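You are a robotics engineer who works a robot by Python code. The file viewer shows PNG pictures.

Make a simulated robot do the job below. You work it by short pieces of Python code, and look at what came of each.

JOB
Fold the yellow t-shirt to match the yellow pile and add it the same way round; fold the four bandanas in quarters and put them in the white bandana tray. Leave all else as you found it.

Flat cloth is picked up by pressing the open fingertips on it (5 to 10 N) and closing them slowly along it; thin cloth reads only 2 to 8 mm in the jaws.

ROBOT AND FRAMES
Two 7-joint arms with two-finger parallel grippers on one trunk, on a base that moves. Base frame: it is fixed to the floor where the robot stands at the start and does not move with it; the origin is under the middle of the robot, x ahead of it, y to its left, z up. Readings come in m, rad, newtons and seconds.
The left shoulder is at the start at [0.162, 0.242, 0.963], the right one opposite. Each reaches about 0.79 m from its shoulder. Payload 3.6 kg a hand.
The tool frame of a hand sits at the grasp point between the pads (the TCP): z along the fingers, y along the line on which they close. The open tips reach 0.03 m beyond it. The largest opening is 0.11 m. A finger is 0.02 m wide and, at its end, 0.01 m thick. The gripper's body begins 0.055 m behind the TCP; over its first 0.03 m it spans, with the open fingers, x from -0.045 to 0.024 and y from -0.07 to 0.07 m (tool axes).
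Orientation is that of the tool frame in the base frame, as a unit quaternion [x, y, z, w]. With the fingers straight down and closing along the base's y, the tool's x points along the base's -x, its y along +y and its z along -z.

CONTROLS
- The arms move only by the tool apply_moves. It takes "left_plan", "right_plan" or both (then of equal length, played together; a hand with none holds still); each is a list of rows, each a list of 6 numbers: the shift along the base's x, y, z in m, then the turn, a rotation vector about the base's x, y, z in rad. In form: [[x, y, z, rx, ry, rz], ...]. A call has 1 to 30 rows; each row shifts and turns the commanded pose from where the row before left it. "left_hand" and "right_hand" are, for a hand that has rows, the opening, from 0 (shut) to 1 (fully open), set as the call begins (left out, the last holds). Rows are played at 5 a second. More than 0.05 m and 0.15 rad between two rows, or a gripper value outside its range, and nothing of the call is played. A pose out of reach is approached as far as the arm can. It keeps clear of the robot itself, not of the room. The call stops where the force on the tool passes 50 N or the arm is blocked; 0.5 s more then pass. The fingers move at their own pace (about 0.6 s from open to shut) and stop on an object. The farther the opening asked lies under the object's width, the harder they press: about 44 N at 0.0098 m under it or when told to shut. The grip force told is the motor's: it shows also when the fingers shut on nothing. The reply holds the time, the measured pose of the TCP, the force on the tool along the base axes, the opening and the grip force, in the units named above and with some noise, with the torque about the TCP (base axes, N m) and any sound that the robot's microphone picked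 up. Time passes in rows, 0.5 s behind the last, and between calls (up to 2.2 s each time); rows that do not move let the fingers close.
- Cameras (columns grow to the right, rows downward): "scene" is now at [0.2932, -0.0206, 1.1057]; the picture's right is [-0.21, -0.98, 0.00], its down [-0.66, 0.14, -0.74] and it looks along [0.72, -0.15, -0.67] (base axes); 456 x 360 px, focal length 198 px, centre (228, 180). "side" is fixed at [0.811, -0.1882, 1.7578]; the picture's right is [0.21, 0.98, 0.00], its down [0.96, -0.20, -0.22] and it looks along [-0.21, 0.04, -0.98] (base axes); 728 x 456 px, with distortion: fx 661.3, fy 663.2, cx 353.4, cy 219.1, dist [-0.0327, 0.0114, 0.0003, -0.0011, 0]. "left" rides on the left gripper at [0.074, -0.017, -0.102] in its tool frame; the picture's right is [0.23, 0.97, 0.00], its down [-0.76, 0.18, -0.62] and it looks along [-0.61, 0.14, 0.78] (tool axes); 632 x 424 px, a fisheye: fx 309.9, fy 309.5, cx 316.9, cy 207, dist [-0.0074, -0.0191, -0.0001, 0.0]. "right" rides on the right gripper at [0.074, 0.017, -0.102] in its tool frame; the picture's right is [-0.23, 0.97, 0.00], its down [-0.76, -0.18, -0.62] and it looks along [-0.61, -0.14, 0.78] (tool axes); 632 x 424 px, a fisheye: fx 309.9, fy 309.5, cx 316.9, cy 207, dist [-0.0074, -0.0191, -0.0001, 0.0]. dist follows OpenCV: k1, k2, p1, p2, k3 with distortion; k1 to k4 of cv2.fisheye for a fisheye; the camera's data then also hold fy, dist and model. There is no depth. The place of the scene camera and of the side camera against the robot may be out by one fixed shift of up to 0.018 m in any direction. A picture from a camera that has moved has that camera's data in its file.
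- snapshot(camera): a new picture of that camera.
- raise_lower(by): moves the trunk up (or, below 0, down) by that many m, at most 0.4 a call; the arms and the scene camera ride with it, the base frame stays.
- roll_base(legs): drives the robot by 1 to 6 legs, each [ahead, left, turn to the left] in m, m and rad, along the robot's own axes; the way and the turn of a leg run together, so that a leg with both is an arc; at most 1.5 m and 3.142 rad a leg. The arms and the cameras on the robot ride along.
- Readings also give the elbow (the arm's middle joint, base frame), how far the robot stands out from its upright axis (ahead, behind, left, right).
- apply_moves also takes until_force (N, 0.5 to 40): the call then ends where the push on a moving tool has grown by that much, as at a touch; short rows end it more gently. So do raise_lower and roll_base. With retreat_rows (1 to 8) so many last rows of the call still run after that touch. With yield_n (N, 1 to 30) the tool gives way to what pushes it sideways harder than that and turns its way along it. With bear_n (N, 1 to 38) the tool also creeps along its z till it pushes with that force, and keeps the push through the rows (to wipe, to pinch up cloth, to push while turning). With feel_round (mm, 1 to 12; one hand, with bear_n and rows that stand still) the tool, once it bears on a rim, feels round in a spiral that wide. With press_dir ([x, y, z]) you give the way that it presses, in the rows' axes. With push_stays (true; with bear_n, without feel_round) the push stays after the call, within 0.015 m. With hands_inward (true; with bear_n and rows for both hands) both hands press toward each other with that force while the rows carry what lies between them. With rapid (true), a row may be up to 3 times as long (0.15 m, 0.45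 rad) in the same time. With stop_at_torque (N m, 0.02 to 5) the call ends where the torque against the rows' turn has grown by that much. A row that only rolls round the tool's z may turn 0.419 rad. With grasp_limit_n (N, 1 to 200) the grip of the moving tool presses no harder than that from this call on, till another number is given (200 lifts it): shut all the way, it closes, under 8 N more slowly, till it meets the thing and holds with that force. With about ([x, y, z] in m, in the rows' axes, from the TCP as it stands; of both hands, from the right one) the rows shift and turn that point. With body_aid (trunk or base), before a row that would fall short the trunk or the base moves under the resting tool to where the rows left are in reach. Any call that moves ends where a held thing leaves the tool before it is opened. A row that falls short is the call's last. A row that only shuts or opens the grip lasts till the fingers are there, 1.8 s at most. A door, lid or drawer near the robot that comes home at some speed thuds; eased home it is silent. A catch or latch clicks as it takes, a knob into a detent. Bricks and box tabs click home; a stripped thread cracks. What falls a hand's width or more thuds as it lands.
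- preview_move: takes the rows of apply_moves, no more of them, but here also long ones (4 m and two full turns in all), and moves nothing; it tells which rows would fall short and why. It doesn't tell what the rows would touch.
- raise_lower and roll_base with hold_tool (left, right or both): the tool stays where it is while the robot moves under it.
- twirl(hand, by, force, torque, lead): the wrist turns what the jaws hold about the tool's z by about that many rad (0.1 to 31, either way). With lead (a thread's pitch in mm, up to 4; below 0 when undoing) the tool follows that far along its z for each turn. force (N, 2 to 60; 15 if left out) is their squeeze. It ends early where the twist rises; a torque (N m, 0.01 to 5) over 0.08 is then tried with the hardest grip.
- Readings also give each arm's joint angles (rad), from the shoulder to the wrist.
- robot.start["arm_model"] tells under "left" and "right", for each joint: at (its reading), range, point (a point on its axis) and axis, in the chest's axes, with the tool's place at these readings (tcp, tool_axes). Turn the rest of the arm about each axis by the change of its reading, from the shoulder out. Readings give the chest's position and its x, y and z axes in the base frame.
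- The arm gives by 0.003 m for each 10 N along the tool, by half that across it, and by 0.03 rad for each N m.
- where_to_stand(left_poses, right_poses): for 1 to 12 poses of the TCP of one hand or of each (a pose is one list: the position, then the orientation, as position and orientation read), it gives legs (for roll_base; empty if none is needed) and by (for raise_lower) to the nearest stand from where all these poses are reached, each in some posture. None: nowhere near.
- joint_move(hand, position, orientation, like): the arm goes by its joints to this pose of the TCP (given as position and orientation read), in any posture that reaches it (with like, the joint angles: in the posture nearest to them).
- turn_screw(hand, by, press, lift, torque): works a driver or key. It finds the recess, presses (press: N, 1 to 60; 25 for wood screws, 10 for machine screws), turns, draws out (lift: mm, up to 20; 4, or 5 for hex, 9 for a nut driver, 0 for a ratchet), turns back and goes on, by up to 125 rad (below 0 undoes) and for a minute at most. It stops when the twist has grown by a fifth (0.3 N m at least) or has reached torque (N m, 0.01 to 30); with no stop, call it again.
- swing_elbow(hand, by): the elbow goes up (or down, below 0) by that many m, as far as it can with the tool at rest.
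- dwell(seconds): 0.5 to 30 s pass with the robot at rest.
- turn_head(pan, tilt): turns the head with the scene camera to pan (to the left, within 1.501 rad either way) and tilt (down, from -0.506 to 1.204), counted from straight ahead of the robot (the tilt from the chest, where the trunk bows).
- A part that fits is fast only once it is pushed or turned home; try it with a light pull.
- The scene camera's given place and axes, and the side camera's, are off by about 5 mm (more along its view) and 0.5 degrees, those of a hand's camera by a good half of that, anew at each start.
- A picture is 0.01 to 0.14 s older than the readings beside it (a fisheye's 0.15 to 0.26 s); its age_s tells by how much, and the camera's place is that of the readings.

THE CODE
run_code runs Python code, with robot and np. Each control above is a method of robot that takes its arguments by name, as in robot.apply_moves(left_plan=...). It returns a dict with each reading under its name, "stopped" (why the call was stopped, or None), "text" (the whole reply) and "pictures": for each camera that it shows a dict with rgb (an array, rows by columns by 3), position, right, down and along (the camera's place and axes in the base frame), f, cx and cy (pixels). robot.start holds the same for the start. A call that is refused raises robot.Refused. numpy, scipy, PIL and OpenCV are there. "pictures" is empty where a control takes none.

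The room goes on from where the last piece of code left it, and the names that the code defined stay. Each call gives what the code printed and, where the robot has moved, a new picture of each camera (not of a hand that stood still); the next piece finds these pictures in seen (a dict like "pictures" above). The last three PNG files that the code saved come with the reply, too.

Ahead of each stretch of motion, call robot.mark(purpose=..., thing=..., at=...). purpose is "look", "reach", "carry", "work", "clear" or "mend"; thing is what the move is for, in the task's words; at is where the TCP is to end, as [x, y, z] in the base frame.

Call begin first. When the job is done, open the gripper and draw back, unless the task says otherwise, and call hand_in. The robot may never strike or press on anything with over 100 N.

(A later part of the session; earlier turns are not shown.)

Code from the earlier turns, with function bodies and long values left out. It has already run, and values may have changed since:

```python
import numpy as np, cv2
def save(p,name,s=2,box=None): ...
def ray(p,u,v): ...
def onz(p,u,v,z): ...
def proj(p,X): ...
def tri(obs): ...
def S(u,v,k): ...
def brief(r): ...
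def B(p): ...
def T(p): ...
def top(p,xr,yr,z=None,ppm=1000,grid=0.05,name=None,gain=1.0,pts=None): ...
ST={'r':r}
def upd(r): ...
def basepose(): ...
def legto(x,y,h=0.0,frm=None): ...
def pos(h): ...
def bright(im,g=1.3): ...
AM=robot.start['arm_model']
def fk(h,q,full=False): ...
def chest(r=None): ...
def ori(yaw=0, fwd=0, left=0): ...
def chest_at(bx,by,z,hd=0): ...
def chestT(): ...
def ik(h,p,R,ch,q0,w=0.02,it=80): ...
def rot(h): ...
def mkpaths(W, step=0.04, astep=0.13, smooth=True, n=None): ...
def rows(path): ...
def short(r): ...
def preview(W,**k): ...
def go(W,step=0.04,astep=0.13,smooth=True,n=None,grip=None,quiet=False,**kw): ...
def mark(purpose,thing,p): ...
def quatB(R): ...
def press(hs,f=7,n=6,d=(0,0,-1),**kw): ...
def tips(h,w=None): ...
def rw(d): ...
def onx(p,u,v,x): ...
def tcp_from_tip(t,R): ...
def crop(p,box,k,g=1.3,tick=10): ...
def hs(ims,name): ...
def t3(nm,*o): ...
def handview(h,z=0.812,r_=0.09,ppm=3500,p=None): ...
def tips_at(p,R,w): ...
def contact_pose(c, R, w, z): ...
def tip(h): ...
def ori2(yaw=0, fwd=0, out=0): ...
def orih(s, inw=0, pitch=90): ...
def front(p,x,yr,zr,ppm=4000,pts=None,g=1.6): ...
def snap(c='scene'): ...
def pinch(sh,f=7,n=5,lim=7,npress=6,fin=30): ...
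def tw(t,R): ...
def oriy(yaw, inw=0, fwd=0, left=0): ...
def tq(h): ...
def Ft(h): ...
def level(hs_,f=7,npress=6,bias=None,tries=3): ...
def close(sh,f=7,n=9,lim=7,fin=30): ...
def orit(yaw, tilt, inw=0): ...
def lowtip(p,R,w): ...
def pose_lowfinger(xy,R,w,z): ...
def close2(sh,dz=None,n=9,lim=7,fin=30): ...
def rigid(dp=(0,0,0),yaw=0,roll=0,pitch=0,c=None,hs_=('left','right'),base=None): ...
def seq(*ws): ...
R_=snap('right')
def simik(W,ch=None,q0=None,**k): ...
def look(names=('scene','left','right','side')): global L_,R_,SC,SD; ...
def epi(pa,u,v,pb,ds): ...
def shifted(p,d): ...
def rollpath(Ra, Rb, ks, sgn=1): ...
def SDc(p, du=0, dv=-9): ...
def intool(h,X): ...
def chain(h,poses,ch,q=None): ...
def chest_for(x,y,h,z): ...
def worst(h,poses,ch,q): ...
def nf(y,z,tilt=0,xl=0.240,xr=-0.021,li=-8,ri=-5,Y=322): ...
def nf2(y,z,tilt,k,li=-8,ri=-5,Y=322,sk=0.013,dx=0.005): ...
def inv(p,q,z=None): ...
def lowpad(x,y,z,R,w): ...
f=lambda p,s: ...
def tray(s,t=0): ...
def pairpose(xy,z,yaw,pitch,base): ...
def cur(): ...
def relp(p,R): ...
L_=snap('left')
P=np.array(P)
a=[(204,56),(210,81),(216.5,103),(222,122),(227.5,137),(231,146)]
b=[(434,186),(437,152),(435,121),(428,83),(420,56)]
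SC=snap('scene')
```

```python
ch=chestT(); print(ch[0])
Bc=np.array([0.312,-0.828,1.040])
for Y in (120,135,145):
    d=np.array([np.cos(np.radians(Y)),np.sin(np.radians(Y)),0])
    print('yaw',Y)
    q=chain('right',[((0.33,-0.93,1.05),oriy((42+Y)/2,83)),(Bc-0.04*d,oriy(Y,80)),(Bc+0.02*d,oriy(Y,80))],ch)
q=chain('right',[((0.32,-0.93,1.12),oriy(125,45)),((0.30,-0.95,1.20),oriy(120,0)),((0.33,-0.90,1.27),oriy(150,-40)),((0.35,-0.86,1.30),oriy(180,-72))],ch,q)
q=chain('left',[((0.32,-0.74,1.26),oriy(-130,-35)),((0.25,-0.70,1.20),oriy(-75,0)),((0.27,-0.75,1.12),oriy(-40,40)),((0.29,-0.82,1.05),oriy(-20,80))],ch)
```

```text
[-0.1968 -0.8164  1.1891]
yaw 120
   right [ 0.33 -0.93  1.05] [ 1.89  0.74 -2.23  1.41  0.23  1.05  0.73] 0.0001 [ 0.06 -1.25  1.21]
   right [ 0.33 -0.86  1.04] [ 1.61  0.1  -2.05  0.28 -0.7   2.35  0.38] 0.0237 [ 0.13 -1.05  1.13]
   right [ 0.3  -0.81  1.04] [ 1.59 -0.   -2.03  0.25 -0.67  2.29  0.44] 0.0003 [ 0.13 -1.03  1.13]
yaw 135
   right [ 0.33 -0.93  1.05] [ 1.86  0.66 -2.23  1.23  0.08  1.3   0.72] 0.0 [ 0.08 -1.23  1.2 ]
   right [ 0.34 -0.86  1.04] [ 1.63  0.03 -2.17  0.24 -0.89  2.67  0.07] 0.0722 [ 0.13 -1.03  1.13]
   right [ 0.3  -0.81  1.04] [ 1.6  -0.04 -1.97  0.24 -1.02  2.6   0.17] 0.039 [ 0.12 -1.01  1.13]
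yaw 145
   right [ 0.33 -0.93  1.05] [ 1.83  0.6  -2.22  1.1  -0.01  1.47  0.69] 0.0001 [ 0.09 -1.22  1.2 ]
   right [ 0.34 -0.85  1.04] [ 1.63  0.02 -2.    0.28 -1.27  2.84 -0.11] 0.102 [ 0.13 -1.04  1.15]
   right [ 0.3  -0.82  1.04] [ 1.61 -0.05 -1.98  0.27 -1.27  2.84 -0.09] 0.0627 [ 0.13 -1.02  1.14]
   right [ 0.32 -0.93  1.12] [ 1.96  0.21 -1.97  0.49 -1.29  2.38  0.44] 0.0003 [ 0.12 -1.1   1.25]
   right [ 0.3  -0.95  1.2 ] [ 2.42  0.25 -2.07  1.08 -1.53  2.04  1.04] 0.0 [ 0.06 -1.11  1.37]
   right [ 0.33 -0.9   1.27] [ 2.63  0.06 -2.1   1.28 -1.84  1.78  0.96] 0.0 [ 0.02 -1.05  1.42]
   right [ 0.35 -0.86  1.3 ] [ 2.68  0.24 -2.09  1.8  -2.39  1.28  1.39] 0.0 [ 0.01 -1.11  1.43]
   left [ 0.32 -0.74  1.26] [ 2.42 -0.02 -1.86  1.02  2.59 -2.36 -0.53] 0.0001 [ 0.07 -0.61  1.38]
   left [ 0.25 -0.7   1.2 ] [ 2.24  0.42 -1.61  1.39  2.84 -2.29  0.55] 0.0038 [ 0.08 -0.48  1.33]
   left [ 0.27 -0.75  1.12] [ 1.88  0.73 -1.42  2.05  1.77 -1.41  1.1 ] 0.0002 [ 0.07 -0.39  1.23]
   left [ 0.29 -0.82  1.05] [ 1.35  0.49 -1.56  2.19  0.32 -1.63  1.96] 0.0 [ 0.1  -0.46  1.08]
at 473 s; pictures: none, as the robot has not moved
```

```python
W={'left':[tw((0.33,-0.80,1.30),oriy(-205,-72))],'right':[tw((0.280,-0.880,1.040),oriy(97,87))]}
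simik(W)
mark('reach','green bandana corner',W['right'][-1][0])
go(W,step=0.02,astep=0.09,grip={'right':0.04})
r=upd(robot.apply_moves(right_plan=[[0]*6]*2))
look()
hs([crop(R_,(220,0,460,260),3,1.4,10),crop(SC,(170,130,290,290),5,1.4,10)],'a.png')
```

```text
left worst 0.0 min [ 2.09  0.35 -1.55  1.8   1.28 -1.83 -1.6 ] max [ 2.22  0.55 -1.4   1.93  1.4  -1.35 -1.09] low elbow [ 0.08 -0.44  1.29]
right worst 0.0003 min [ 0.53  0.63 -2.16  1.34  0.05 -0.44  0.27] max [ 1.81  1.12 -0.6   2.26  0.95  1.3   0.67] low elbow [-0.09 -1.3   1.02]
t=476.1 stop=None
  L p=[ 0.3052 -0.7882  1.31  ] z=[ 0.86 -0.4  -0.31] y=[-0.42 -0.91  0.  ] F=[ 0.1  0.6 -0.3] w=0.002 g=29.2
  R p=[ 0.2843 -0.9091  1.0416] z=[-0.12  0.99 -0.05] y=[-0.99 -0.12  0.01] F=[-0.7  0.1 -0.4] w=0.0403 g=0.1
left joints allow a turn about the tool's z of: [1.396, -5.236]
right joints allow a turn about the tool's z of: [2.618, -4.189]
at 478 s; pictures: scene, right, left, side, a.png
```

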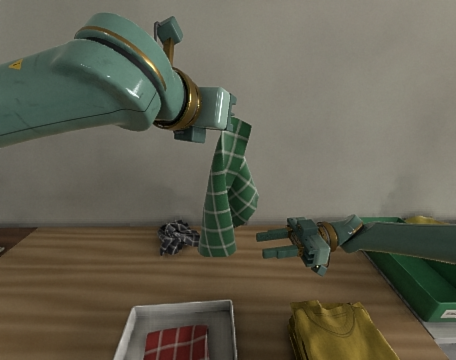

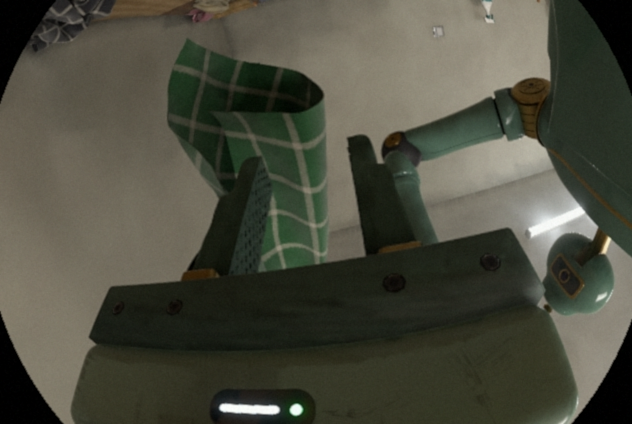

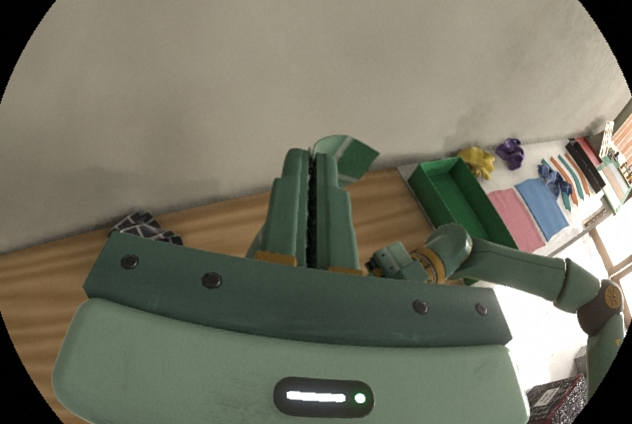

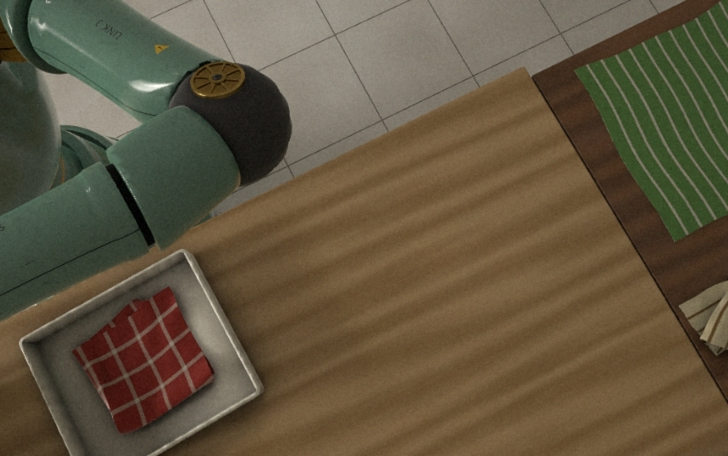

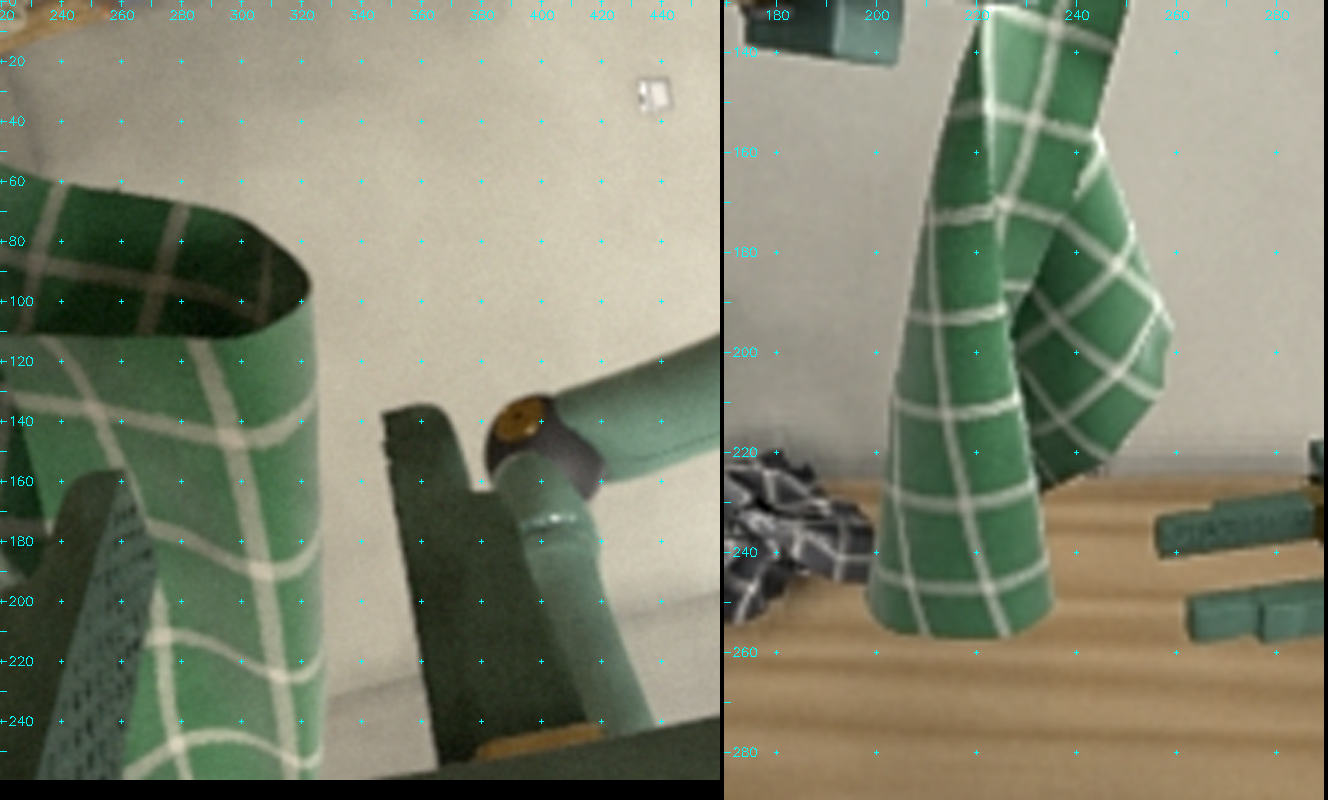

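```python
hs([crop(R_,(150,20,350,280),4,1.6,10)],'a.png')
hs([crop(SC,(180,100,280,270),6,1.4,10)],'b.png')
t3('l1',(SC,222,247),(R_,297,146)); t3('l1',(SC,218,230),(R_,307,190)); t3('l1b',(SC,226,257),(R_,286,113))
print(epi(R_,213,112,SC,np.arange(0.15,0.24,0.01)))
print(epi(R_,187,38,SC,np.arange(0.18,0.32,0.02)))
```

```text
l1 [ 0.2807 -0.8026  1.0522] [0.0134, 0.0134]
l1 [ 0.2849 -0.7959  1.0945] [0.0128, 0.0128]
l1b [ 0.2802 -0.8102  1.0235] [0.0137, 0.0137]
[[  0.318  -0.876   1.003 254.    245.   ]
 [  0.321  -0.867   1.005 250.    244.   ]
 [  0.324  -0.857   1.007 246.    242.   ]
 [  0.327  -0.848   1.009 242.    241.   ]
 [  0.33   -0.839   1.011 239.    240.   ]
 [  0.332  -0.829   1.013 235.    238.   ]
 [  0.335  -0.82    1.015 231.    237.   ]
 [  0.338  -0.81    1.017 227.    235.   ]
 [  0.341  -0.801   1.019 224.    234.   ]]
[[  0.327  -0.845   0.963 241.    254.   ]
 [  0.333  -0.826   0.962 233.    253.   ]
 [  0.339  -0.806   0.961 226.    251.   ]
 [  0.345  -0.787   0.96  219.    250.   ]
 [  0.35   -0.768   0.959 212.    249.   ]
 [  0.356  -0.749   0.958 205.    248.   ]
 [  0.362  -0.73    0.957 199.    247.   ]
 [  0.368  -0.711   0.955 192.    245.   ]]
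at 478 s; pictures: a.png, b.png
```

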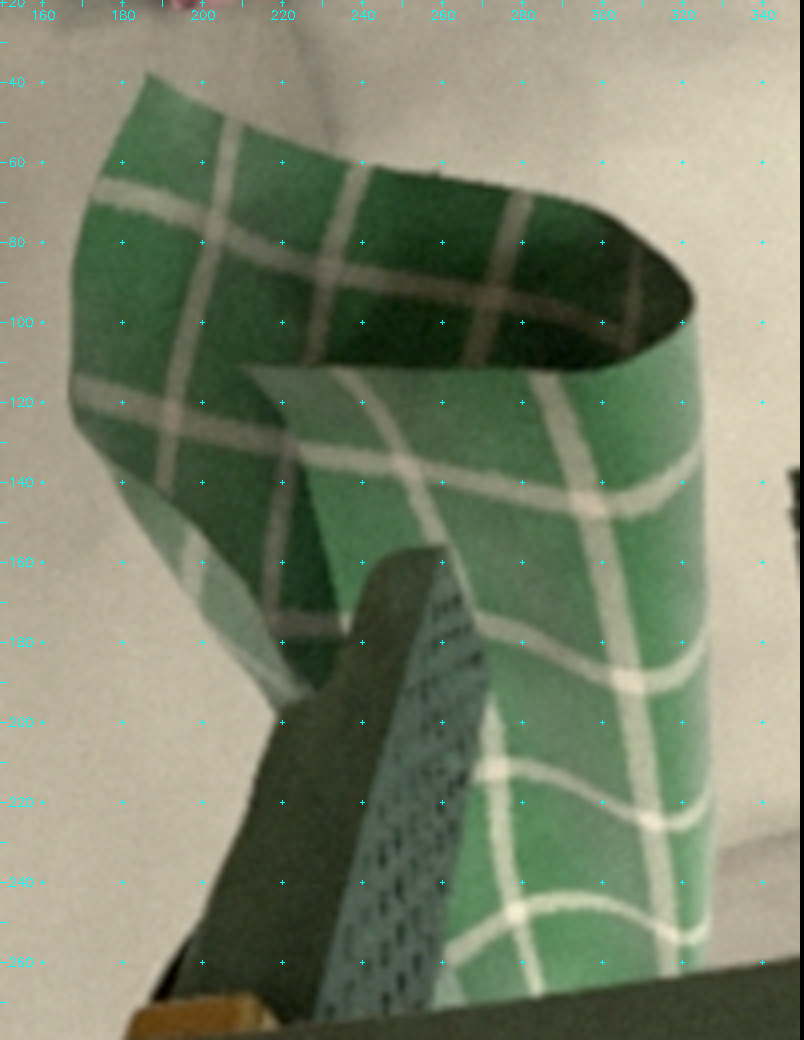

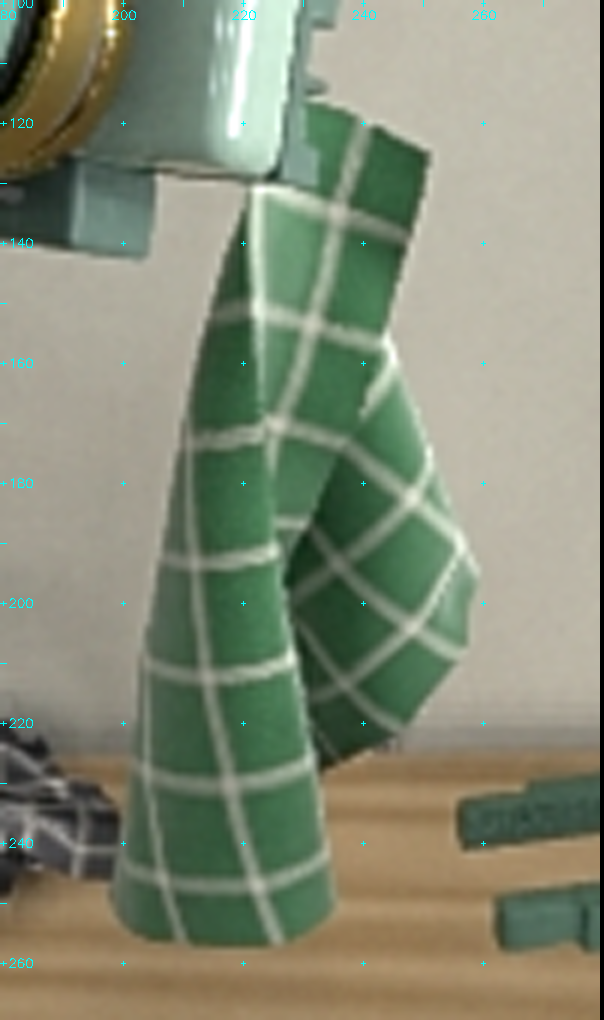

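```python
hs([crop(L_,(280,110,400,220),6,1.5,10)],'a.png')
A=t3('A',(SC,251,125),(L_,379,153)); A1=t3('top line',(SC,240.3,119),(L_,351,136)); A2=t3('side line',(SC,247.5,139),(L_,360,180))
u=(A1-A)/np.linalg.norm(A1-A); v=(A2-A)/np.linalg.norm(A2-A); print(u,v,np.cross(u,v),np.linalg.norm(A1-A),np.linalg.norm(A2-A),tip('left'))
t3('l2',(SC,234,242),(R_,297,146))
```

```text
A [ 0.3371 -0.8553  1.2928] [0.0019, 0.0019]
top line [ 0.3433 -0.8347  1.3034] [0.0016, 0.0016]
side line [ 0.3366 -0.8504  1.2663] [0.0007, 0.0007]
[0.2558 0.8593 0.443 ] [-0.0192  0.1798 -0.9835] [-0.9248  0.2431  0.0625] 0.023944489836726864 0.026978125899751425 [ 0.3304 -0.8001  1.3001]
l2 [ 0.2857 -0.8263  1.0496] [0.0041, 0.0041]
at 478 s; pictures: a.png
```

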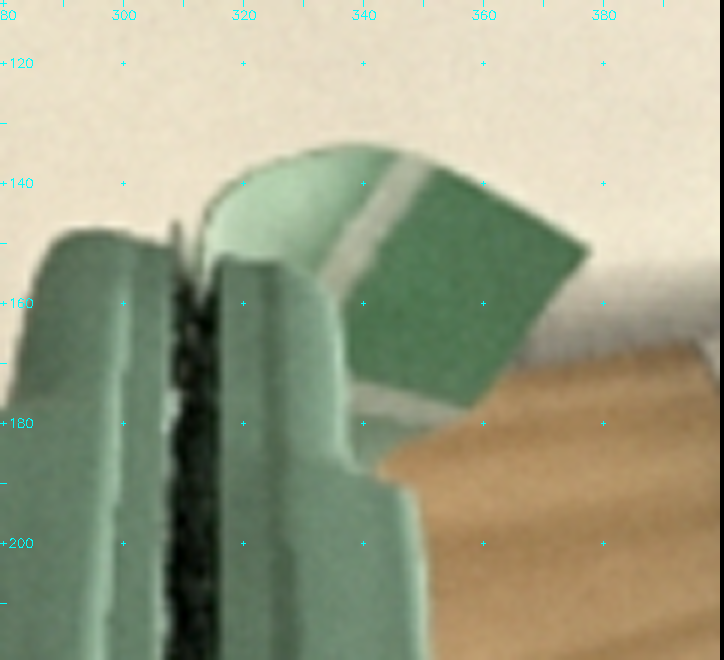

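```python
W={'right':[tw((0.278,-0.925,1.11),oriy(94,88)),tw((0.295,-0.925,1.22),oriy(87,89)),tw((0.333,-0.883,1.281),oriy(82,90))]}
simik(W); preview(W)
mark('reach','green bandana corner',W['right'][-1][0])
go(W,step=0.035,astep=0.09,grip={'right':0.03})
r=upd(robot.apply_moves(right_plan=[[0]*6]*2))
look()
hs([crop(R_,(220,40,420,240),4,1.5,10),crop(L_,(280,90,460,260),4,1.4,10)],'a.png')
```

```text
right worst 0.0001 min [ 1.76  0.64 -2.13  1.34  0.01  0.98  0.69] max [ 2.22  0.84 -2.08  1.54  0.24  1.3   1.18] low elbow [ 0.08 -1.23  1.18]
rows 7 every row is in reach
t=480.2 stop=None
  L p=[ 0.3046 -0.788   1.3095] z=[ 0.86 -0.4  -0.31] y=[-0.42 -0.91  0.  ] F=[-0.3  0.5 -0.2] w=0.002 g=29.2
  R p=[ 0.329  -0.9131  1.2814] z=[ 0.13  0.99 -0.01] y=[-0.99  0.13 -0.01] F=[-1.1 -0.4 -0.6] w=0.0302 g=0.1
right joints allow a turn about the tool's z of: [2.094, -4.887]
at 481 s; pictures: scene, right, side, a.png
```

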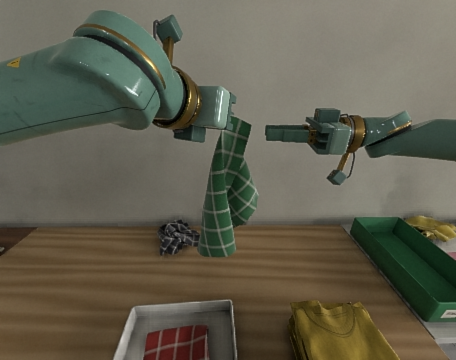

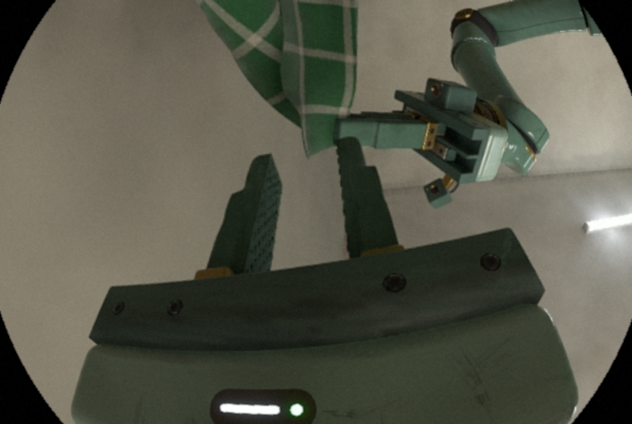

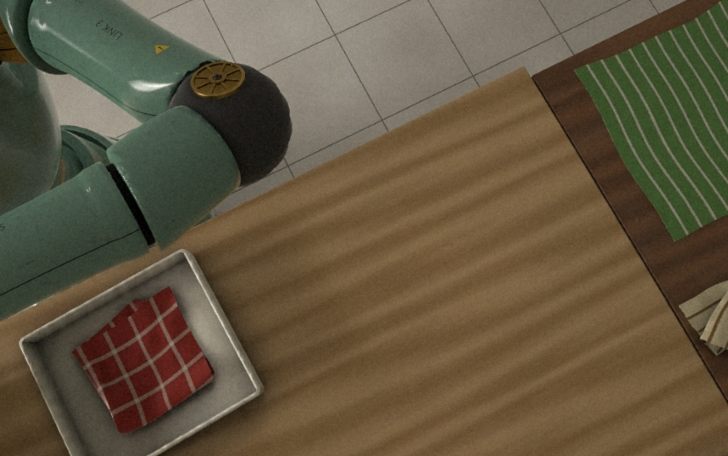

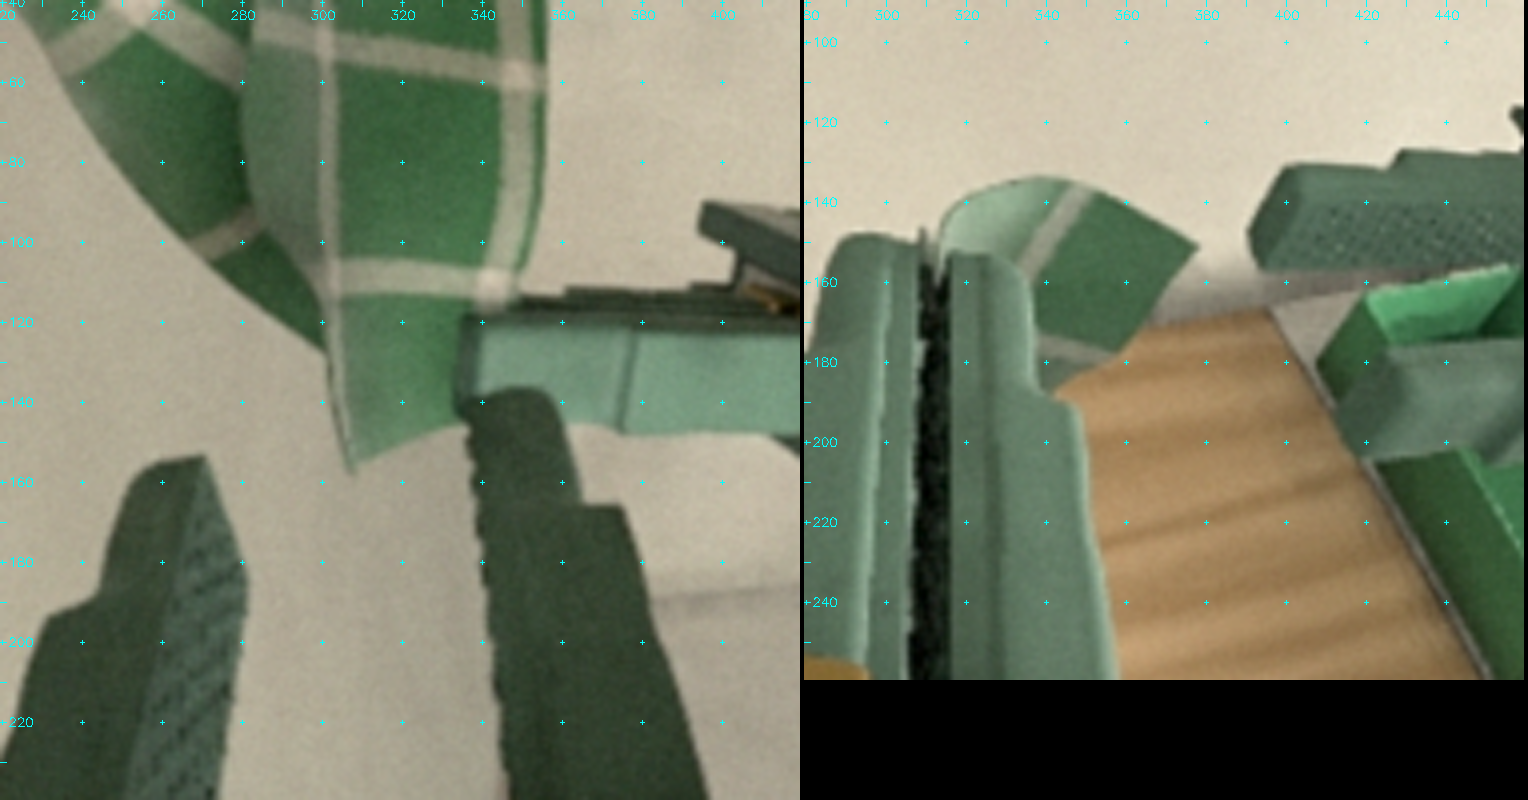

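```python
short(ST['r'])
look()
A=t3('A',(R_,307,157),(L_,378,151)); A1=t3('side',(R_,302,108),(L_,360,180)); print(intool('right',A),intool('right',A1))
hs([crop(R_,(220,40,420,240),3,1.5,10),crop(L_,(280,90,460,260),3,1.4,10)],'a.png')
```

```text
t=481.1 stop=None
  L p=[ 0.3044 -0.7879  1.3099] z=[ 0.86 -0.4  -0.31] y=[-0.42 -0.91  0.  ] F=[-0.2  0.6 -0.4] w=0.002 g=28.5
  R p=[ 0.3292 -0.9131  1.281 ] z=[ 0.13  0.99 -0.  ] y=[-0.99  0.13 -0.01] F=[-0.9  0.  -0.4] w=0.0302 g=0.2
right joints allow a turn about the tool's z of: [2.094, -4.887]
A [ 0.3411 -0.8566  1.2912] [0.002, 0.002]
side [ 0.3384 -0.8515  1.2639] [0.0004, 0.0004]
[-0.0104 -0.0044  0.0575] [ 0.0168 -0.0009  0.0624]
at 481 s; pictures: a.png
```

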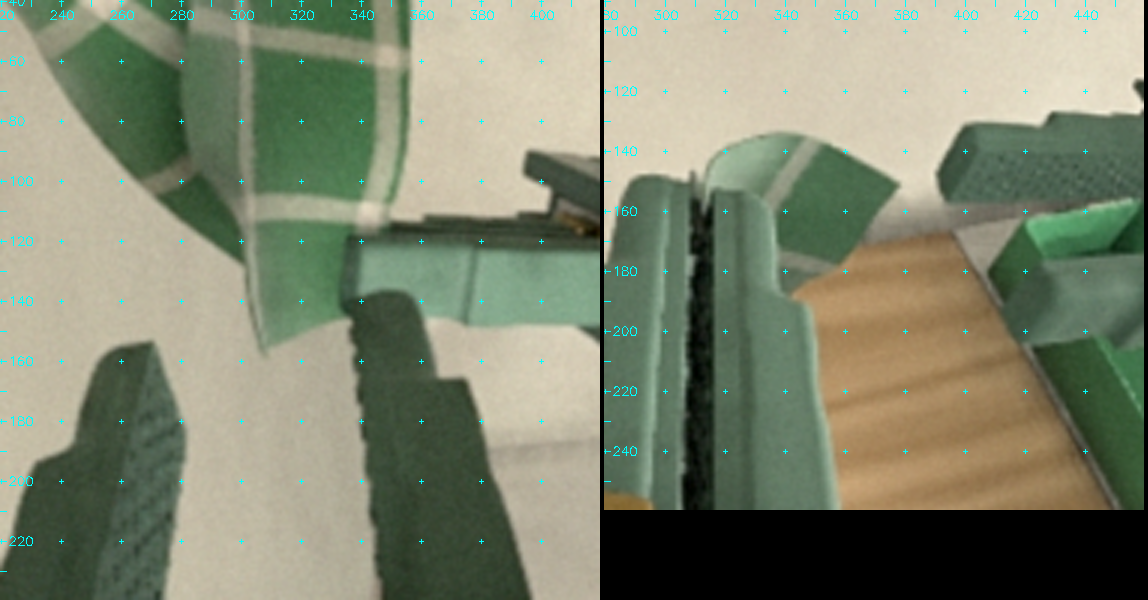

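```python
W={'right':[tw((0.342,-0.8365,1.2835),oriy(82,95))]}
mark('reach','green bandana corner',W['right'][-1][0])
go(W,step=0.016,astep=0.05,quiet=True)
r=upd(robot.apply_moves(right_plan=[[0]*6]*4,right_hand=0,grasp_limit_n=30)); short(r)
look()
hs([crop(R_,(220,40,420,240),3,1.5,10),crop(L_,(280,90,460,260),3,1.4,10)],'a.png')
```

```text
t=484.7 stop=None
  L p=[ 0.3046 -0.7878  1.3099] z=[ 0.86 -0.4  -0.31] y=[-0.42 -0.91  0.  ] F=[-0.2  0.6 -0.3] w=0.002 g=29.0
  R p=[ 0.3374 -0.8661  1.2804] z=[0.14 0.99 0.09] y=[-0.99  0.14  0.  ] F=[-1.   0.2 -0.1] w=0.0017 g=26.6
right joints allow a turn about the tool's z of: [2.269, -4.887]
at 485 s; pictures: scene, right, side, a.png
```

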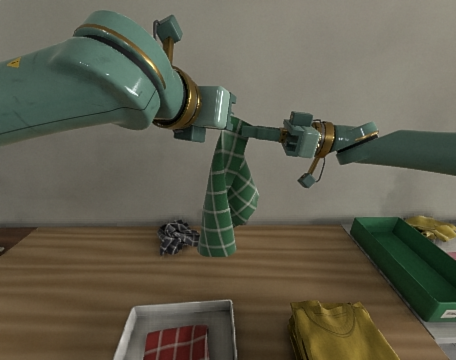

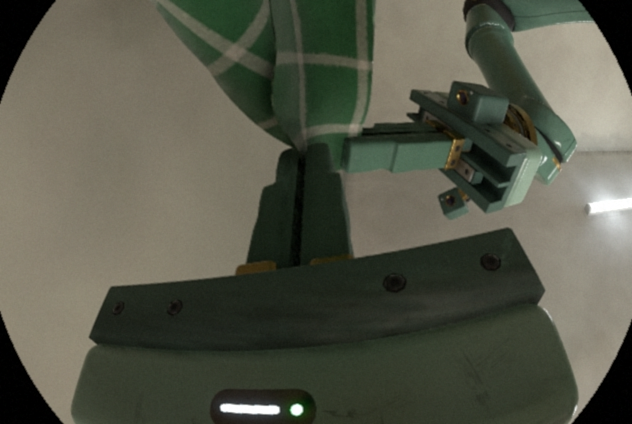

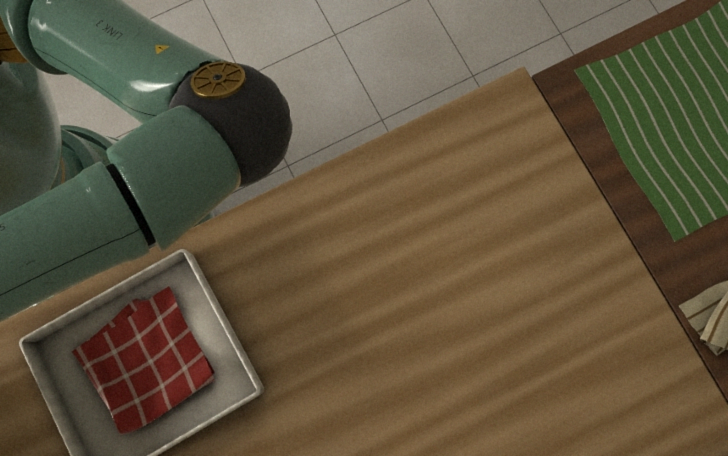

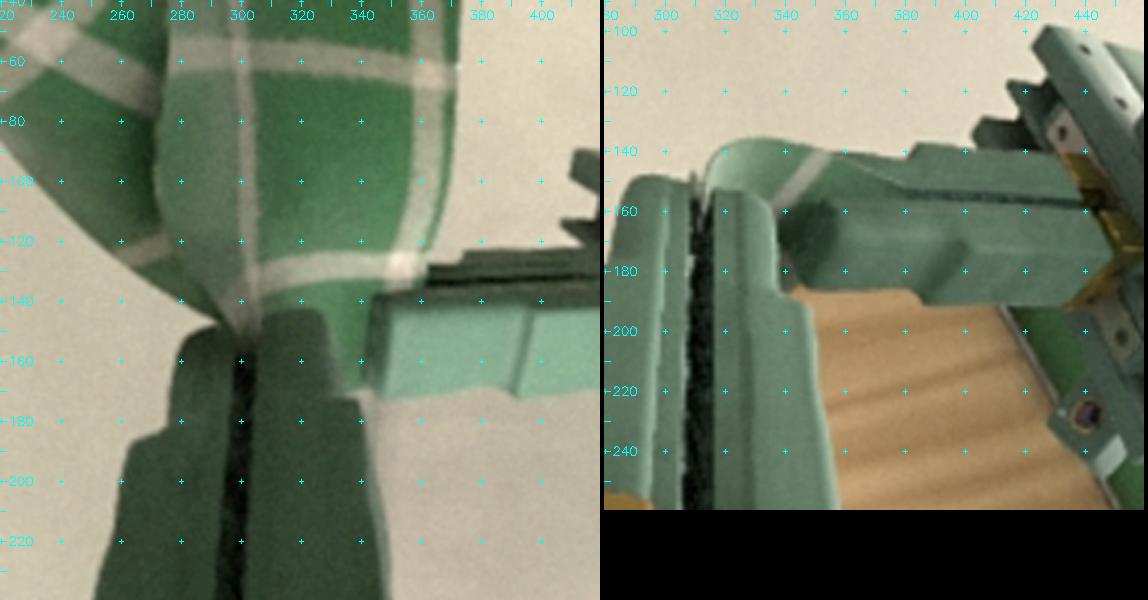

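```python
Ra=rot('left'); Rb=oriy(-40,84); rp=rollpath(Ra,Rb,[0.33,0.66,1.0],-1)
t0=tip('left')
W={'left':[tw(t0-0.04*Ra[:,2]+[0,0,0.0],Ra),tw((0.265,-0.745,1.23),rp[0]),tw((0.25,-0.73,1.13),rp[1]),tw((0.26,-0.745,1.04),rp[2])],
   'right':[tw(tip('right'),rot('right')),tw((0.35,-0.84,1.29),oriy(65,90)),tw((0.36,-0.845,1.30),oriy(45,85)),tw((0.365,-0.845,1.305),oriy(25,82))]}
simik(W); preview(W)
```

```text
left worst 0.0 min [ 0.67  0.55 -1.39  1.93  0.25 -1.42 -1.6 ] max [ 2.15  0.99 -0.86  2.48  1.39 -0.68  1.05] low elbow [-0.04 -0.36  1.  ]
right worst 0.0 min [ 2.12  0.57 -1.98  1.4   0.36 -0.96  1.1 ] max [ 2.31  0.71 -1.78  1.9   0.9   0.88  1.76] low elbow [ 0.07 -1.22  1.28]
rows 25 every row is in reach
at 485 s; pictures: scene, side
```

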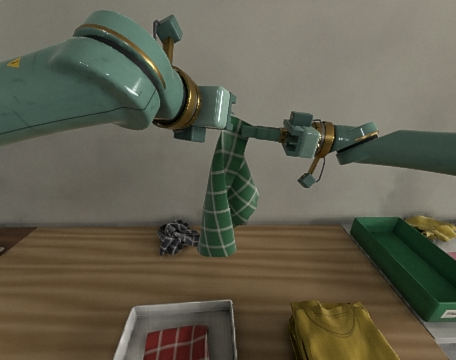

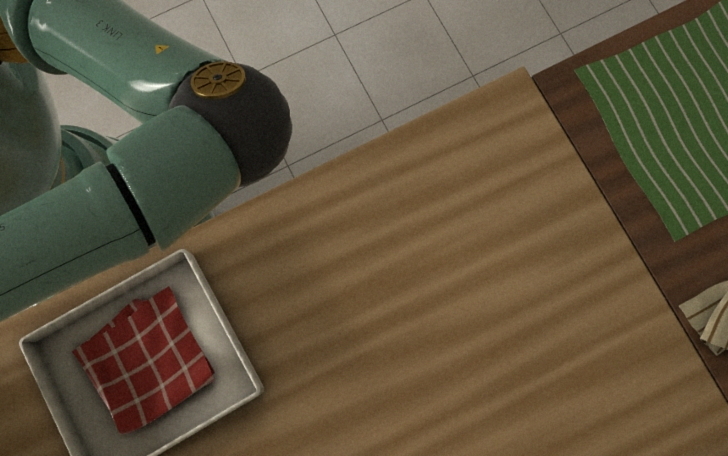

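```python
mark('reach','green bandana second corner',W['left'][-1][0])
r=upd(robot.apply_moves(left_plan=[[0]*6],left_hand=0.025/0.11))
go(W,step=0.035,astep=0.14)
r=upd(robot.apply_moves(left_plan=[[0]*6]*2))
look()
hs([crop(L_,(180,0,460,260),3,1.4,10),crop(SC,(170,110,300,290),4,1.4,10)],'a.png')
```

```text
t=491.0 stop=None
  L p=[ 0.2369 -0.7257  1.0431] z=[ 0.76 -0.64 -0.11] y=[0.64 0.77 0.  ] F=[-0.6  0.7 -0.2] w=0.0252 g=0.2
  R p=[ 0.3382 -0.8575  1.3094] z=[ 0.9   0.42 -0.14] y=[-0.43  0.9  -0.01] F=[-0.8 -0.3 -0.1] w=0.0017 g=26.4
left joints allow a turn about the tool's z of: [5.585, -3.142]
right joints allow a turn about the tool's z of: [2.443, -5.76]
at 492 s; pictures: scene, right, left, side, a.png
```

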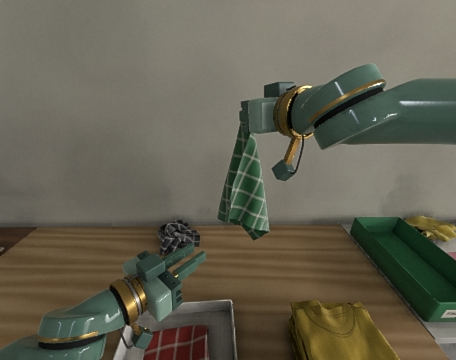

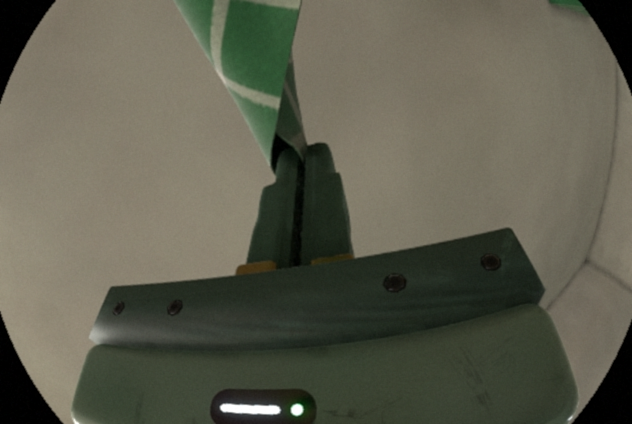

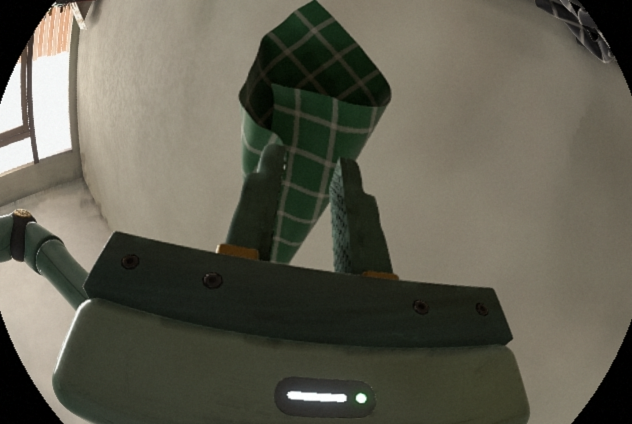

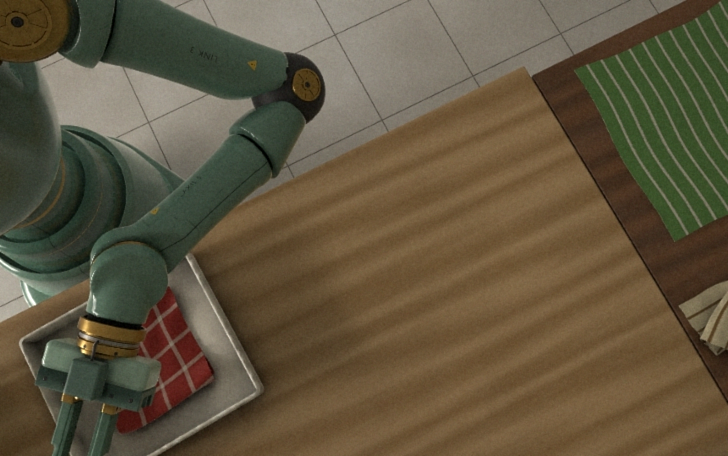

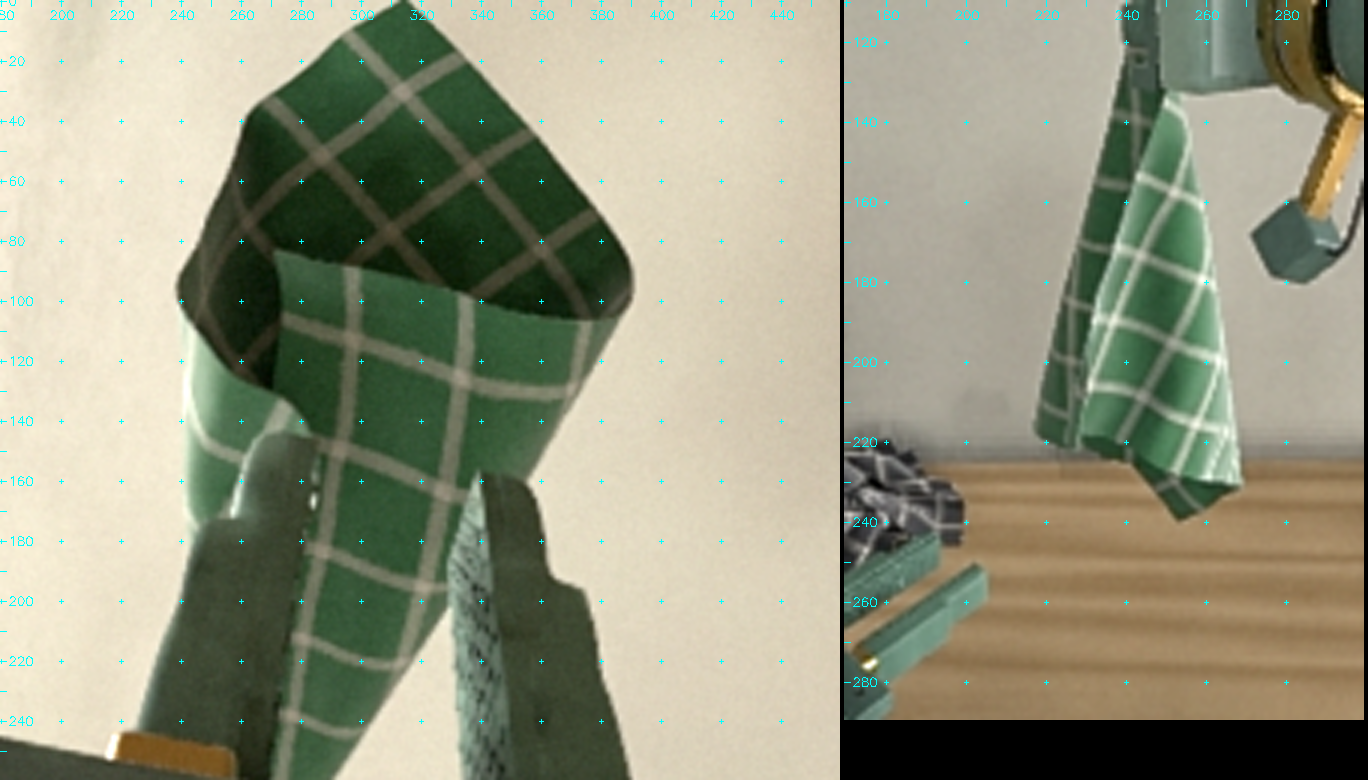

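```python
short(ST['r'])
hs([crop(L_,(230,70,400,260),5,1.7,10),crop(SC,(205,170,280,250),8,1.5,10)],'a.png')
t3('C',(SC,253,239.5),(L_,315,0))
for nm,uv in (('inner corner',(271,84)),('inner l1',(297,88)),('inner l2',(335,98)),('inner l3',(375,106)),('outer l',(273,134)),('outer x',(262,153))):
    print(nm); print(epi(L_,*uv,SC,np.arange(0.22,0.36,0.02)))
```

```text
t=491.8 stop=None
  L p=[ 0.2372 -0.7254  1.0433] z=[ 0.76 -0.64 -0.11] y=[0.64 0.77 0.  ] F=[-0.3  0.7  0. ] w=0.0252 g=0.0
  R p=[ 0.3382 -0.8572  1.3094] z=[ 0.9   0.42 -0.14] y=[-0.43  0.9  -0.01] F=[-0.9 -0.1 -0.2] w=0.0017 g=27.0
left joints allow a turn about the tool's z of: [5.585, -3.142]
C [ 0.4054 -0.8872  0.9419] [0.0014, 0.0014]
inner corner
[[  0.299  -0.817   1.021 230.    245.   ]
 [  0.313  -0.831   1.024 236.    240.   ]
 [  0.327  -0.845   1.028 241.    235.   ]
 [  0.341  -0.859   1.032 246.    230.   ]
 [  0.355  -0.872   1.036 251.    225.   ]
 [  0.369  -0.886   1.039 256.    221.   ]
 [  0.383  -0.9     1.043 260.    216.   ]]
inner l1
[[  0.311  -0.804   1.02  225.    242.   ]
 [  0.326  -0.816   1.024 230.    236.   ]
 [  0.341  -0.829   1.027 235.    231.   ]
 [  0.357  -0.841   1.031 239.    226.   ]
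 [  0.372  -0.854   1.035 244.    221.   ]
 [  0.387  -0.867   1.039 248.    217.   ]
 [  0.402  -0.879   1.042 252.    212.   ]]
inner l2
[[  0.327  -0.782   1.021 216.    237.   ]
 [  0.344  -0.792   1.025 220.    231.   ]
 [  0.36   -0.803   1.029 224.    226.   ]
 [  0.377  -0.813   1.032 228.    221.   ]
 [  0.393  -0.824   1.036 232.    216.   ]
 [  0.41   -0.834   1.04  236.    211.   ]
 [  0.427  -0.845   1.044 239.    207.   ]]
inner l3
[[  0.341  -0.757   1.019 207.    234.   ]
 [  0.359  -0.765   1.022 210.    228.   ]
 [  0.377  -0.774   1.026 214.    223.   ]
 [  0.395  -0.782   1.029 217.    218.   ]
 [  0.412  -0.79    1.033 220.    213.   ]
 [  0.43   -0.798   1.037 223.    208.   ]
 [  0.448  -0.807   1.04  226.    204.   ]]
outer l
[[  0.298  -0.805   1.054 225.    235.   ]
 [  0.311  -0.818   1.061 231.    228.   ]
 [  0.325  -0.831   1.068 236.    222.   ]
 [  0.339  -0.843   1.074 241.    216.   ]
 [  0.353  -0.856   1.081 246.    211.   ]
 [  0.367  -0.869   1.088 250.    205.   ]
 [  0.381  -0.881   1.095 255.    200.   ]]
outer x
[[  0.29   -0.806   1.067 225.    232.   ]
 [  0.303  -0.818   1.075 231.    226.   ]
 [  0.316  -0.831   1.083 236.    219.   ]
 [  0.33   -0.844   1.092 242.    213.   ]
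 [  0.343  -0.856   1.1   247.    207.   ]
 [  0.356  -0.869   1.108 251.    201.   ]
 [  0.369  -0.882   1.116 256.    196.   ]]
at 492 s; pictures: a.png
```

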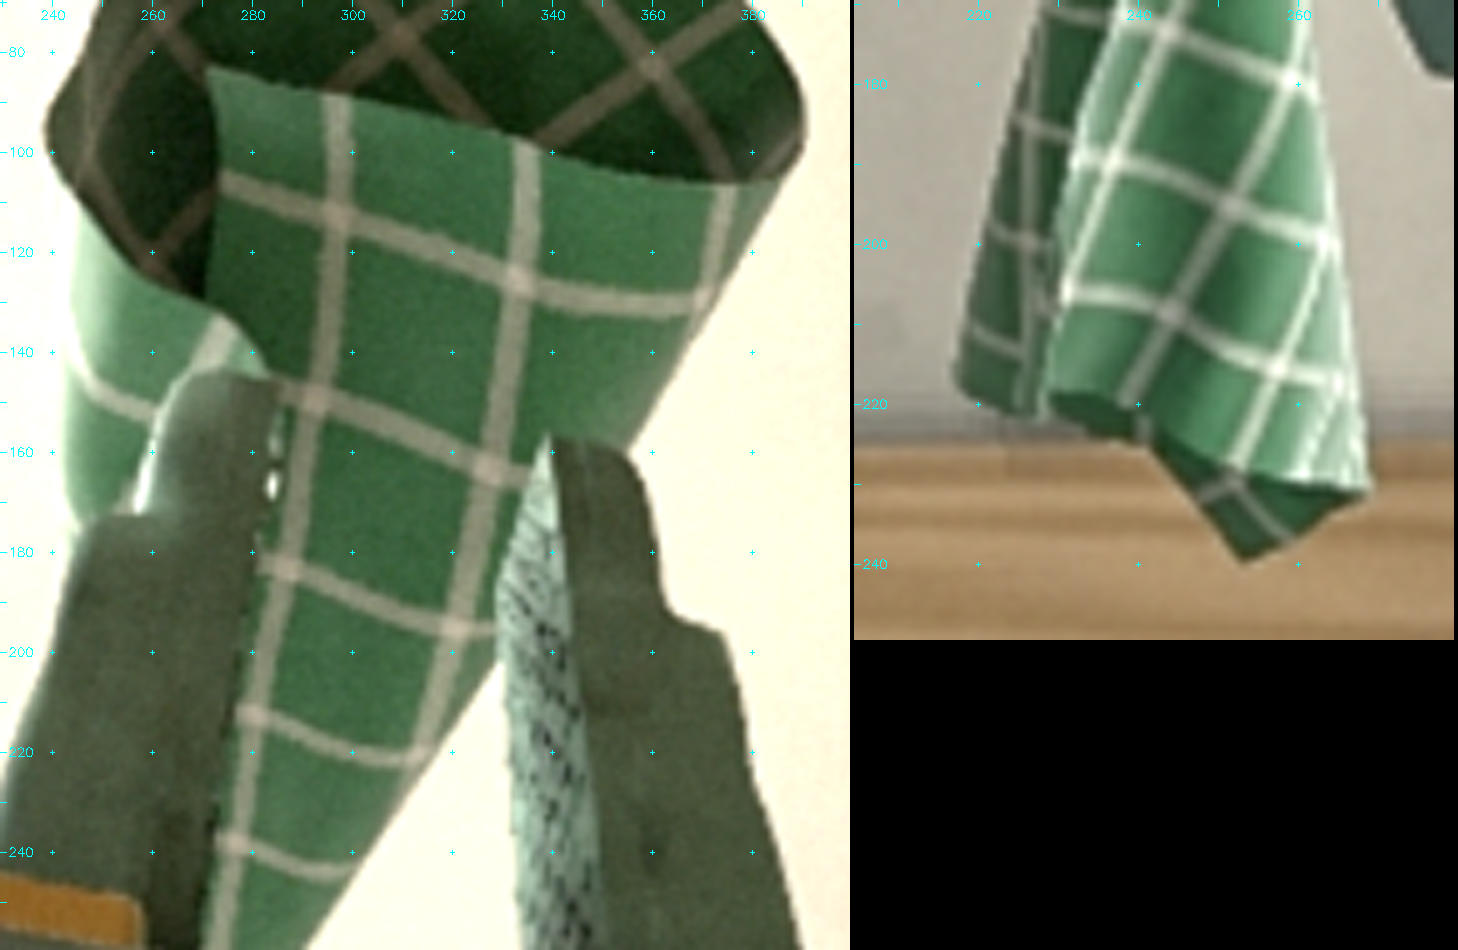

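```python
t3('l4',(SC,261,229),(L_,246,104)); t3('l3',(SC,252,228),(L_,258,123))
W={'right':[tw((0.365,-0.845,1.305),oriy(0,48))]}
simik(W)
mark('work','green bandana',W['right'][-1][0])
go(W,step=0.03,astep=0.11)
r=upd(robot.apply_moves(right_plan=[[0]*6]*2))
look()
hs([crop(L_,(200,0,440,260),3,1.6,10),crop(SC,(190,110,300,270),5,1.4,10)],'a.png')
```

```text
l4 [ 0.3296 -0.886   1.0522] [0.0089, 0.0089]
l3 [ 0.3235 -0.8614  1.0612] [0.0104, 0.0104]
right worst 0.0003 min [ 2.29  0.16 -1.86  1.31  0.91 -1.51  1.58] max [ 2.52  0.57 -1.77  1.9   2.05 -0.97  1.73] low elbow [ 0.06 -1.2   1.33]
t=493.7 stop=None
  L p=[ 0.2372 -0.7254  1.0432] z=[ 0.76 -0.64 -0.11] y=[0.64 0.77 0.  ] F=[-0.4  0.7  0.2] w=0.0252 g=0.0
  R p=[ 0.3429 -0.8439  1.3245] z=[ 0.74  0.   -0.67] y=[0. 1. 0.] F=[-0.4  0.  -0.4] w=0.0017 g=26.1
right joints allow a turn about the tool's z of: [1.745, -4.712]
at 497 s; pictures: scene, right, side, a.png
```

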